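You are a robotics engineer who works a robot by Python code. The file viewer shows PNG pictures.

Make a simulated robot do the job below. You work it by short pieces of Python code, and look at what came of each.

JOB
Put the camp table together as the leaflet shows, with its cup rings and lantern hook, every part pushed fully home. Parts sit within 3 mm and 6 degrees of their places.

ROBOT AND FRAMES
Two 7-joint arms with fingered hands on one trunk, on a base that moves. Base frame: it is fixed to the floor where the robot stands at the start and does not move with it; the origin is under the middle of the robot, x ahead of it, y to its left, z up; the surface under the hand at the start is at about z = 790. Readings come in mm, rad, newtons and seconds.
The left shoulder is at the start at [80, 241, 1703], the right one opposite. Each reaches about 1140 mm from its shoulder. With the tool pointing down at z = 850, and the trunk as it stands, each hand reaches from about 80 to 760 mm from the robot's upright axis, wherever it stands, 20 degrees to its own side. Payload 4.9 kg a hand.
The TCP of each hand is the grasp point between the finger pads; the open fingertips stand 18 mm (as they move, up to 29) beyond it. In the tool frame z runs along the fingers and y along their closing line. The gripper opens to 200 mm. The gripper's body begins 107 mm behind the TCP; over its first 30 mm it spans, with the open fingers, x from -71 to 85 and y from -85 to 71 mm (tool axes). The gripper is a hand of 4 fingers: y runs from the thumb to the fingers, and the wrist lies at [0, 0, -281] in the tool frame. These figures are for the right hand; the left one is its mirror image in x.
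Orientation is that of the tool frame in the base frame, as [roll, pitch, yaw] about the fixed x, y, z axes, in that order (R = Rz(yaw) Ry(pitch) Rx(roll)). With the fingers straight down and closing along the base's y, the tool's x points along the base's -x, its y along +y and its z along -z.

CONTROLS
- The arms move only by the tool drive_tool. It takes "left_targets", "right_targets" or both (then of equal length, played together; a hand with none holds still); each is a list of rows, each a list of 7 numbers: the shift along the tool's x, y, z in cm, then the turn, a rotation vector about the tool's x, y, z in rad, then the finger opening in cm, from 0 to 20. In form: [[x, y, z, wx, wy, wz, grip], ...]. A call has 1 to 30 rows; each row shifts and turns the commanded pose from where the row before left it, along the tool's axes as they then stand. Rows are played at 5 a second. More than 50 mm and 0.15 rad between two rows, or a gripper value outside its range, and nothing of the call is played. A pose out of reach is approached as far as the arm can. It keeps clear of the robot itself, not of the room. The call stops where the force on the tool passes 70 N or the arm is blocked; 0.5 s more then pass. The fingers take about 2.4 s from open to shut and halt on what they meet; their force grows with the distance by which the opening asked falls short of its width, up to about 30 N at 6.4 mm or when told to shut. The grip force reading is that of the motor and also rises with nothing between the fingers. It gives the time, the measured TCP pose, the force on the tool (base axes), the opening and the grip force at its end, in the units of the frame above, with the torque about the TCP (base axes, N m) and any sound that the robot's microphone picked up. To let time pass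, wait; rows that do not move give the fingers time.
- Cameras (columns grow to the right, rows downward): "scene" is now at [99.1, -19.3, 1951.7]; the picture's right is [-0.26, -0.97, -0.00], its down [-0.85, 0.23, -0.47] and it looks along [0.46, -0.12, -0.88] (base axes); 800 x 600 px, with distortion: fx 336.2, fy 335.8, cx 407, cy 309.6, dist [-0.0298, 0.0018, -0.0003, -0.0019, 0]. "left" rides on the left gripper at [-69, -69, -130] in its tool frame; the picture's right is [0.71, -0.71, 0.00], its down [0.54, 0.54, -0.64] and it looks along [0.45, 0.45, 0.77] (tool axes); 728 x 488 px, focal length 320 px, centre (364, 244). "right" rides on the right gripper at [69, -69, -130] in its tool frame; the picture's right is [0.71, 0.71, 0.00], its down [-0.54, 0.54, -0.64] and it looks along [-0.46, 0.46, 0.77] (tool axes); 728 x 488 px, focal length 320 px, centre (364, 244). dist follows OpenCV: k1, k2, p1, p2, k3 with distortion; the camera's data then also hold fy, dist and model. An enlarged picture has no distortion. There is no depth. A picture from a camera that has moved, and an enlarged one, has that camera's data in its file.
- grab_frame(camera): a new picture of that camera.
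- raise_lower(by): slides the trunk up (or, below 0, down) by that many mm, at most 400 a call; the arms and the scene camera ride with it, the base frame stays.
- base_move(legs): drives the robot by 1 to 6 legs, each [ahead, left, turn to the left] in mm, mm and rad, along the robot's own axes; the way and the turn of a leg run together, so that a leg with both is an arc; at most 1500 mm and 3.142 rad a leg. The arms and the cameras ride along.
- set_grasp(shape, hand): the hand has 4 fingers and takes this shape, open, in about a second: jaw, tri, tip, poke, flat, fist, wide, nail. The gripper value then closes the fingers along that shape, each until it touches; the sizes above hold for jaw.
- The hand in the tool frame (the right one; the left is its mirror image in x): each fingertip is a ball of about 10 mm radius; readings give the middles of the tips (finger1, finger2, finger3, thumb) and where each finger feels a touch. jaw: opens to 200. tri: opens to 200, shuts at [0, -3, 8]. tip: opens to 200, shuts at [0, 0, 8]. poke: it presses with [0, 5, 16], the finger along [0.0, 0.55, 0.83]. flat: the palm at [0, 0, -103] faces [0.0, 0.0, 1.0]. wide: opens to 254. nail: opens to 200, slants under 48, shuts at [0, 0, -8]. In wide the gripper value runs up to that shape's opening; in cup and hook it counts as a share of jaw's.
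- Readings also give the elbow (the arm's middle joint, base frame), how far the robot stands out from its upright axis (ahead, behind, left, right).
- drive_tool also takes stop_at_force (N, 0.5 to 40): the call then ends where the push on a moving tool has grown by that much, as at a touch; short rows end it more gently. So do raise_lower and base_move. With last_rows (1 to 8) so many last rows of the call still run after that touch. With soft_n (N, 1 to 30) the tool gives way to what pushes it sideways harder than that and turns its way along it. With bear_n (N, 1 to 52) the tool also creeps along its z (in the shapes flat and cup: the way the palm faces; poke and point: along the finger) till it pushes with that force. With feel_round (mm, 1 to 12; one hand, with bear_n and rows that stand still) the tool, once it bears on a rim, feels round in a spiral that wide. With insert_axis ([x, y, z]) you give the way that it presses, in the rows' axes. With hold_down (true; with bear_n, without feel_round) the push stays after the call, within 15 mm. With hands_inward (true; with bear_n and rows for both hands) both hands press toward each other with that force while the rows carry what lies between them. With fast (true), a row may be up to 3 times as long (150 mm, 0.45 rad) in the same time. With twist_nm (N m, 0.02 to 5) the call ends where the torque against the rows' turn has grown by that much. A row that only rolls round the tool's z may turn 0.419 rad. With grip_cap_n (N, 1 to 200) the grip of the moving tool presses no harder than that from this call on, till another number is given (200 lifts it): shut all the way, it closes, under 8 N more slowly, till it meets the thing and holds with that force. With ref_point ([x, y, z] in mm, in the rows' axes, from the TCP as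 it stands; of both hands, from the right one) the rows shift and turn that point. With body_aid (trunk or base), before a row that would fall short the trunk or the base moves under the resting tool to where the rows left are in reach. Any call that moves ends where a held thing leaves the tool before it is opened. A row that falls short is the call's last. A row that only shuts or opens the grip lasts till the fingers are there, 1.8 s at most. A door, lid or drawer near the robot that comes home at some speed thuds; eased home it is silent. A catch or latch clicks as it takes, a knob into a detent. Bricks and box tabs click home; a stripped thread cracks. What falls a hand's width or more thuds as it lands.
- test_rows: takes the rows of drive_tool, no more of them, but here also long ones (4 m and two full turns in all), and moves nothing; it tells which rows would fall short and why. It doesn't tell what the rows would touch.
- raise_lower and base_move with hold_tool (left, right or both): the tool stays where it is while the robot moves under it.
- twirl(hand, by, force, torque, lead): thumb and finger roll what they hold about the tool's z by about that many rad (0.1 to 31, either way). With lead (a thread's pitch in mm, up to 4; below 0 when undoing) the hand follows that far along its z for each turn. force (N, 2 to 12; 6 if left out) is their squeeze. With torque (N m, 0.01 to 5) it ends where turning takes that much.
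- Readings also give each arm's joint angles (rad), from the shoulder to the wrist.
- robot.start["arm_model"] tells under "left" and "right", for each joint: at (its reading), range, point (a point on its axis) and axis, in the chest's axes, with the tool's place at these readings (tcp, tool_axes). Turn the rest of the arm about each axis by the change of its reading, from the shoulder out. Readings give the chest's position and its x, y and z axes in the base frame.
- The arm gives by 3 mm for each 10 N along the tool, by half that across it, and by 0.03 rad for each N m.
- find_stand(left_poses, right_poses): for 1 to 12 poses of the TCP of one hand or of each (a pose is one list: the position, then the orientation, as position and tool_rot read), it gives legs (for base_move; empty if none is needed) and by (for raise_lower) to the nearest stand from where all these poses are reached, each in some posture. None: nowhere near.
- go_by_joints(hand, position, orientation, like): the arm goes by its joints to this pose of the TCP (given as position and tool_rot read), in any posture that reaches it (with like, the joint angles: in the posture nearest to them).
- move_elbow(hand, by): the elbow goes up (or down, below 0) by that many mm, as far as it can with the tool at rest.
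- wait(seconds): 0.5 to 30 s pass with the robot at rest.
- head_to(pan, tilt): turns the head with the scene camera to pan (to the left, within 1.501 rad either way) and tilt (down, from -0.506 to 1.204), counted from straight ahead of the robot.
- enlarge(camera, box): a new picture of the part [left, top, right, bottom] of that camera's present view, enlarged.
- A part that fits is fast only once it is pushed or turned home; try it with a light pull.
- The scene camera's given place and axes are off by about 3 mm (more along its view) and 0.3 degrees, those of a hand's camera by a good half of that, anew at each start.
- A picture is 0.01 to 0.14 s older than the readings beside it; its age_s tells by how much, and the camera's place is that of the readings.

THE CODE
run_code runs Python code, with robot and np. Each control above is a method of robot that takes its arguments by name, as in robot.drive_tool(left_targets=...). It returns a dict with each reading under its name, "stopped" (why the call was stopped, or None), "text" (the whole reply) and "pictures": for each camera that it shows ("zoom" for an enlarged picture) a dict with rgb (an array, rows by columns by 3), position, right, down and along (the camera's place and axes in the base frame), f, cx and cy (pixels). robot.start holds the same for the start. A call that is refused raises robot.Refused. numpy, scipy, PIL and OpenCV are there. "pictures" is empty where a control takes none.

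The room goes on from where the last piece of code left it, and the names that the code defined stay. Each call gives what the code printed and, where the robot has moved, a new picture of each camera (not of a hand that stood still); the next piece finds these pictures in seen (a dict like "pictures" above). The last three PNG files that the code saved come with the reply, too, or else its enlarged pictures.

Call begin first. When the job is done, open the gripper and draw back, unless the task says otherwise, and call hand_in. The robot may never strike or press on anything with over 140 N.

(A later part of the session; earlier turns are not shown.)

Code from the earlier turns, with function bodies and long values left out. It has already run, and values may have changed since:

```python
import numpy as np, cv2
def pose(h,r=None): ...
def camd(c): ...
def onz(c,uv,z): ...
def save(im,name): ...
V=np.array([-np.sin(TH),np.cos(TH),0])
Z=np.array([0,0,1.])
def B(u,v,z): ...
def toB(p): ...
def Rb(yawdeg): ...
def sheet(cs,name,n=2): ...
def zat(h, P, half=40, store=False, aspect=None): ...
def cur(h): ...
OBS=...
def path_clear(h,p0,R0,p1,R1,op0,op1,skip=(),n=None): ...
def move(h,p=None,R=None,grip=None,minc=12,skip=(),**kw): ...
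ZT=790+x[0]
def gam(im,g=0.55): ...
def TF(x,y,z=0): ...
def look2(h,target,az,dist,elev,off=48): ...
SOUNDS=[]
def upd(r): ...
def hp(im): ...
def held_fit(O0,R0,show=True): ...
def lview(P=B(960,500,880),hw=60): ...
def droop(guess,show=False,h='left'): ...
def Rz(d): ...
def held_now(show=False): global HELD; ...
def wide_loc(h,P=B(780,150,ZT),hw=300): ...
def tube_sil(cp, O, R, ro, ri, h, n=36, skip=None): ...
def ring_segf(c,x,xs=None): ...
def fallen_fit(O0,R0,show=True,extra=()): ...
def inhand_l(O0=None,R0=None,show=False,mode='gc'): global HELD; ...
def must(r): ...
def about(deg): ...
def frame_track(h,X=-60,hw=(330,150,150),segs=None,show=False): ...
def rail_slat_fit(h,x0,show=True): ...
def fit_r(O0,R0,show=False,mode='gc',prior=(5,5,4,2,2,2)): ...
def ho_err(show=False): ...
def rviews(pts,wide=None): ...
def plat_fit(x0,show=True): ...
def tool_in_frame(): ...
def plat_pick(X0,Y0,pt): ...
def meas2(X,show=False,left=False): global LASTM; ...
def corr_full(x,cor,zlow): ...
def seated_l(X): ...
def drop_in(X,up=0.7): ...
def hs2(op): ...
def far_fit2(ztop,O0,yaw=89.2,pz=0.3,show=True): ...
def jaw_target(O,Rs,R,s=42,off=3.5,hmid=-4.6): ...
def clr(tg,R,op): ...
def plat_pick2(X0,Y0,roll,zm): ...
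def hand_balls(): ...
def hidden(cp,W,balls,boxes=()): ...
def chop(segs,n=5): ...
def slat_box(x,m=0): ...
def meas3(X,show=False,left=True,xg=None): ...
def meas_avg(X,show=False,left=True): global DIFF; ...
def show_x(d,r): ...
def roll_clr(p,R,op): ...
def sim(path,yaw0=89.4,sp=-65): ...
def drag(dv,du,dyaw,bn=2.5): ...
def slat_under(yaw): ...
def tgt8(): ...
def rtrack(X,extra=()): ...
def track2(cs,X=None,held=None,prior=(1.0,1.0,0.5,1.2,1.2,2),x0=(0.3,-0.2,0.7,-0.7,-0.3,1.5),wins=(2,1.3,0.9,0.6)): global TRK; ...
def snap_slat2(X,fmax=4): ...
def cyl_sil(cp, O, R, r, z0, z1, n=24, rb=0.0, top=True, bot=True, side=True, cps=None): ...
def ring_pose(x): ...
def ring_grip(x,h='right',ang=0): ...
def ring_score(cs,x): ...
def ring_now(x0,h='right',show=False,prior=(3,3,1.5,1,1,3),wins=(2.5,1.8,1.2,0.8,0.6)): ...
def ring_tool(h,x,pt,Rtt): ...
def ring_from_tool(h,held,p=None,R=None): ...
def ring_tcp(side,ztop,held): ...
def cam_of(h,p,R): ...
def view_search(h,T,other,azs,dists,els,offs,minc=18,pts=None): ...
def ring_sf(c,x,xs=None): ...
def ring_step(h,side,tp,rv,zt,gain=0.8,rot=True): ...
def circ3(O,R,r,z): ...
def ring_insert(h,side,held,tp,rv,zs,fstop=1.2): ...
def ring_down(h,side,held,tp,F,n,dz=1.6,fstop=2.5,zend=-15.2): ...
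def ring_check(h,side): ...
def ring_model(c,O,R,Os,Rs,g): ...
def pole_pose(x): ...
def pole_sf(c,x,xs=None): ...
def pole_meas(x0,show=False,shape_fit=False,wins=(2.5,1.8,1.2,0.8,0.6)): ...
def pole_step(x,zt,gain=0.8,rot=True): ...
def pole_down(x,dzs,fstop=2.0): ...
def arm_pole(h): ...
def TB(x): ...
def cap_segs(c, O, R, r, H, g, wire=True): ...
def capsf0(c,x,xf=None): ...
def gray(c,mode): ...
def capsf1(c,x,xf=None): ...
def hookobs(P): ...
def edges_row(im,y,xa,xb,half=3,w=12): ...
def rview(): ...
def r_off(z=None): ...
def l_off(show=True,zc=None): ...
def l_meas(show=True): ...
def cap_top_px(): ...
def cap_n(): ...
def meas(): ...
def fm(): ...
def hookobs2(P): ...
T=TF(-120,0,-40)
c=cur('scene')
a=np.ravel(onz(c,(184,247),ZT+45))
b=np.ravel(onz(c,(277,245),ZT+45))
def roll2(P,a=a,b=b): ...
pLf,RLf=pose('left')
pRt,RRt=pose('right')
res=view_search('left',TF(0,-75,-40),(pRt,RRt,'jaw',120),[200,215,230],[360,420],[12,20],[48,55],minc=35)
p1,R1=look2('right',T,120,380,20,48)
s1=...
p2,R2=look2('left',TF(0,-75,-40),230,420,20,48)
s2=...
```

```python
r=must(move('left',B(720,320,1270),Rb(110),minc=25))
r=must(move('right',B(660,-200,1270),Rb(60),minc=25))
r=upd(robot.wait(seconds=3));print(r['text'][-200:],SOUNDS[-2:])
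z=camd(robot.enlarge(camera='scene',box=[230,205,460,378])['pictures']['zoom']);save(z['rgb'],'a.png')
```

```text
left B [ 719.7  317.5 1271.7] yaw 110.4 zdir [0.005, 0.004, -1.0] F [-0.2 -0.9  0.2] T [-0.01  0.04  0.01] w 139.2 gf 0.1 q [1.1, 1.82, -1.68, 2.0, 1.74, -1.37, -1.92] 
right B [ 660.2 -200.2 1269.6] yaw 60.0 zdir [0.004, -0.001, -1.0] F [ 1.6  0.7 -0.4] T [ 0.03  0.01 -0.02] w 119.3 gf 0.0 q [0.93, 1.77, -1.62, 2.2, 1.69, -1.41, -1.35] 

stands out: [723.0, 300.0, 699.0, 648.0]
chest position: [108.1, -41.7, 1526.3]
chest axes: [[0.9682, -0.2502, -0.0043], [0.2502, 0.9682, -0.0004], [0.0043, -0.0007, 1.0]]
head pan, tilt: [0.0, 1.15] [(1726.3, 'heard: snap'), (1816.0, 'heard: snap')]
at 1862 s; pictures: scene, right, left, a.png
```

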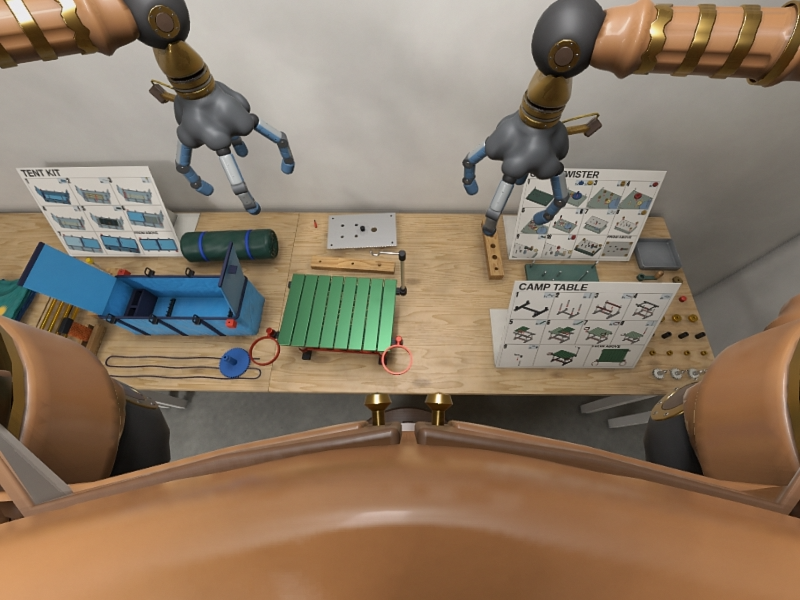

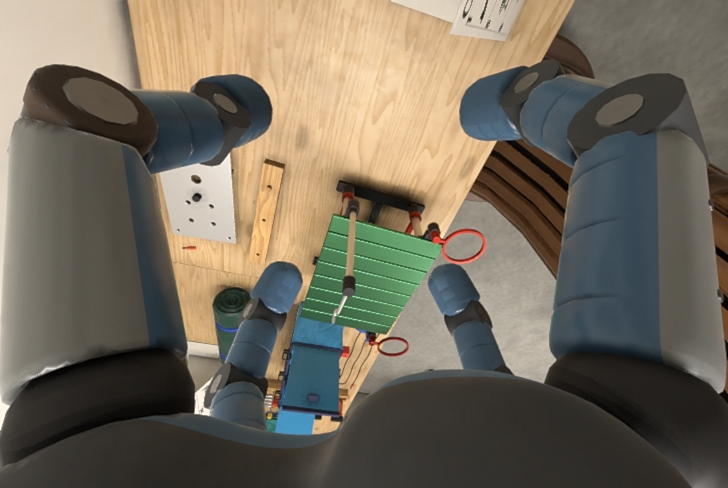

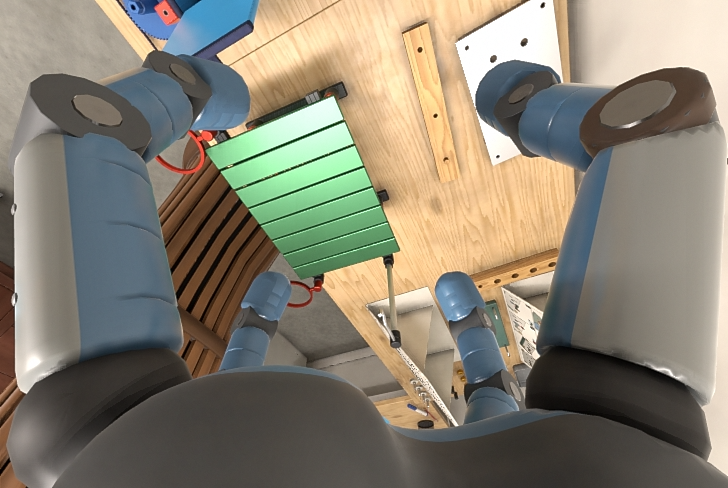

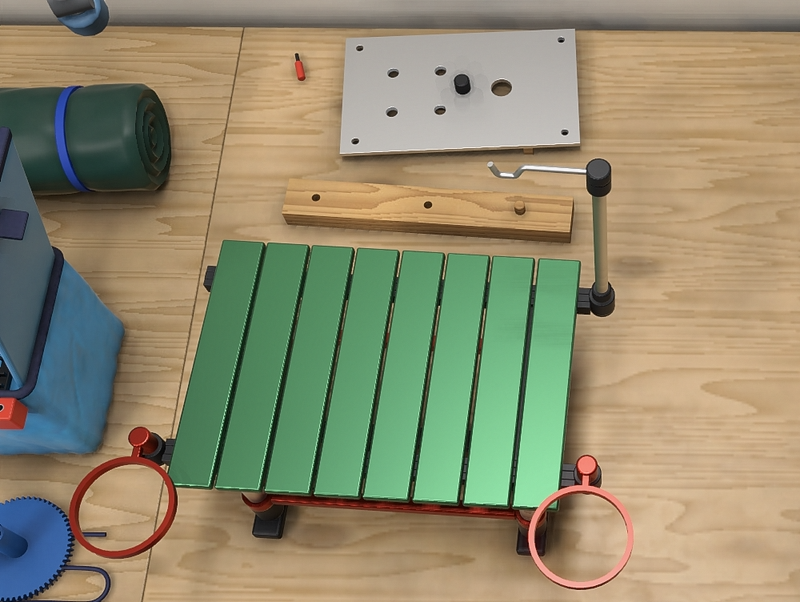

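Request:
hand_in()

```text
Handed in.
```

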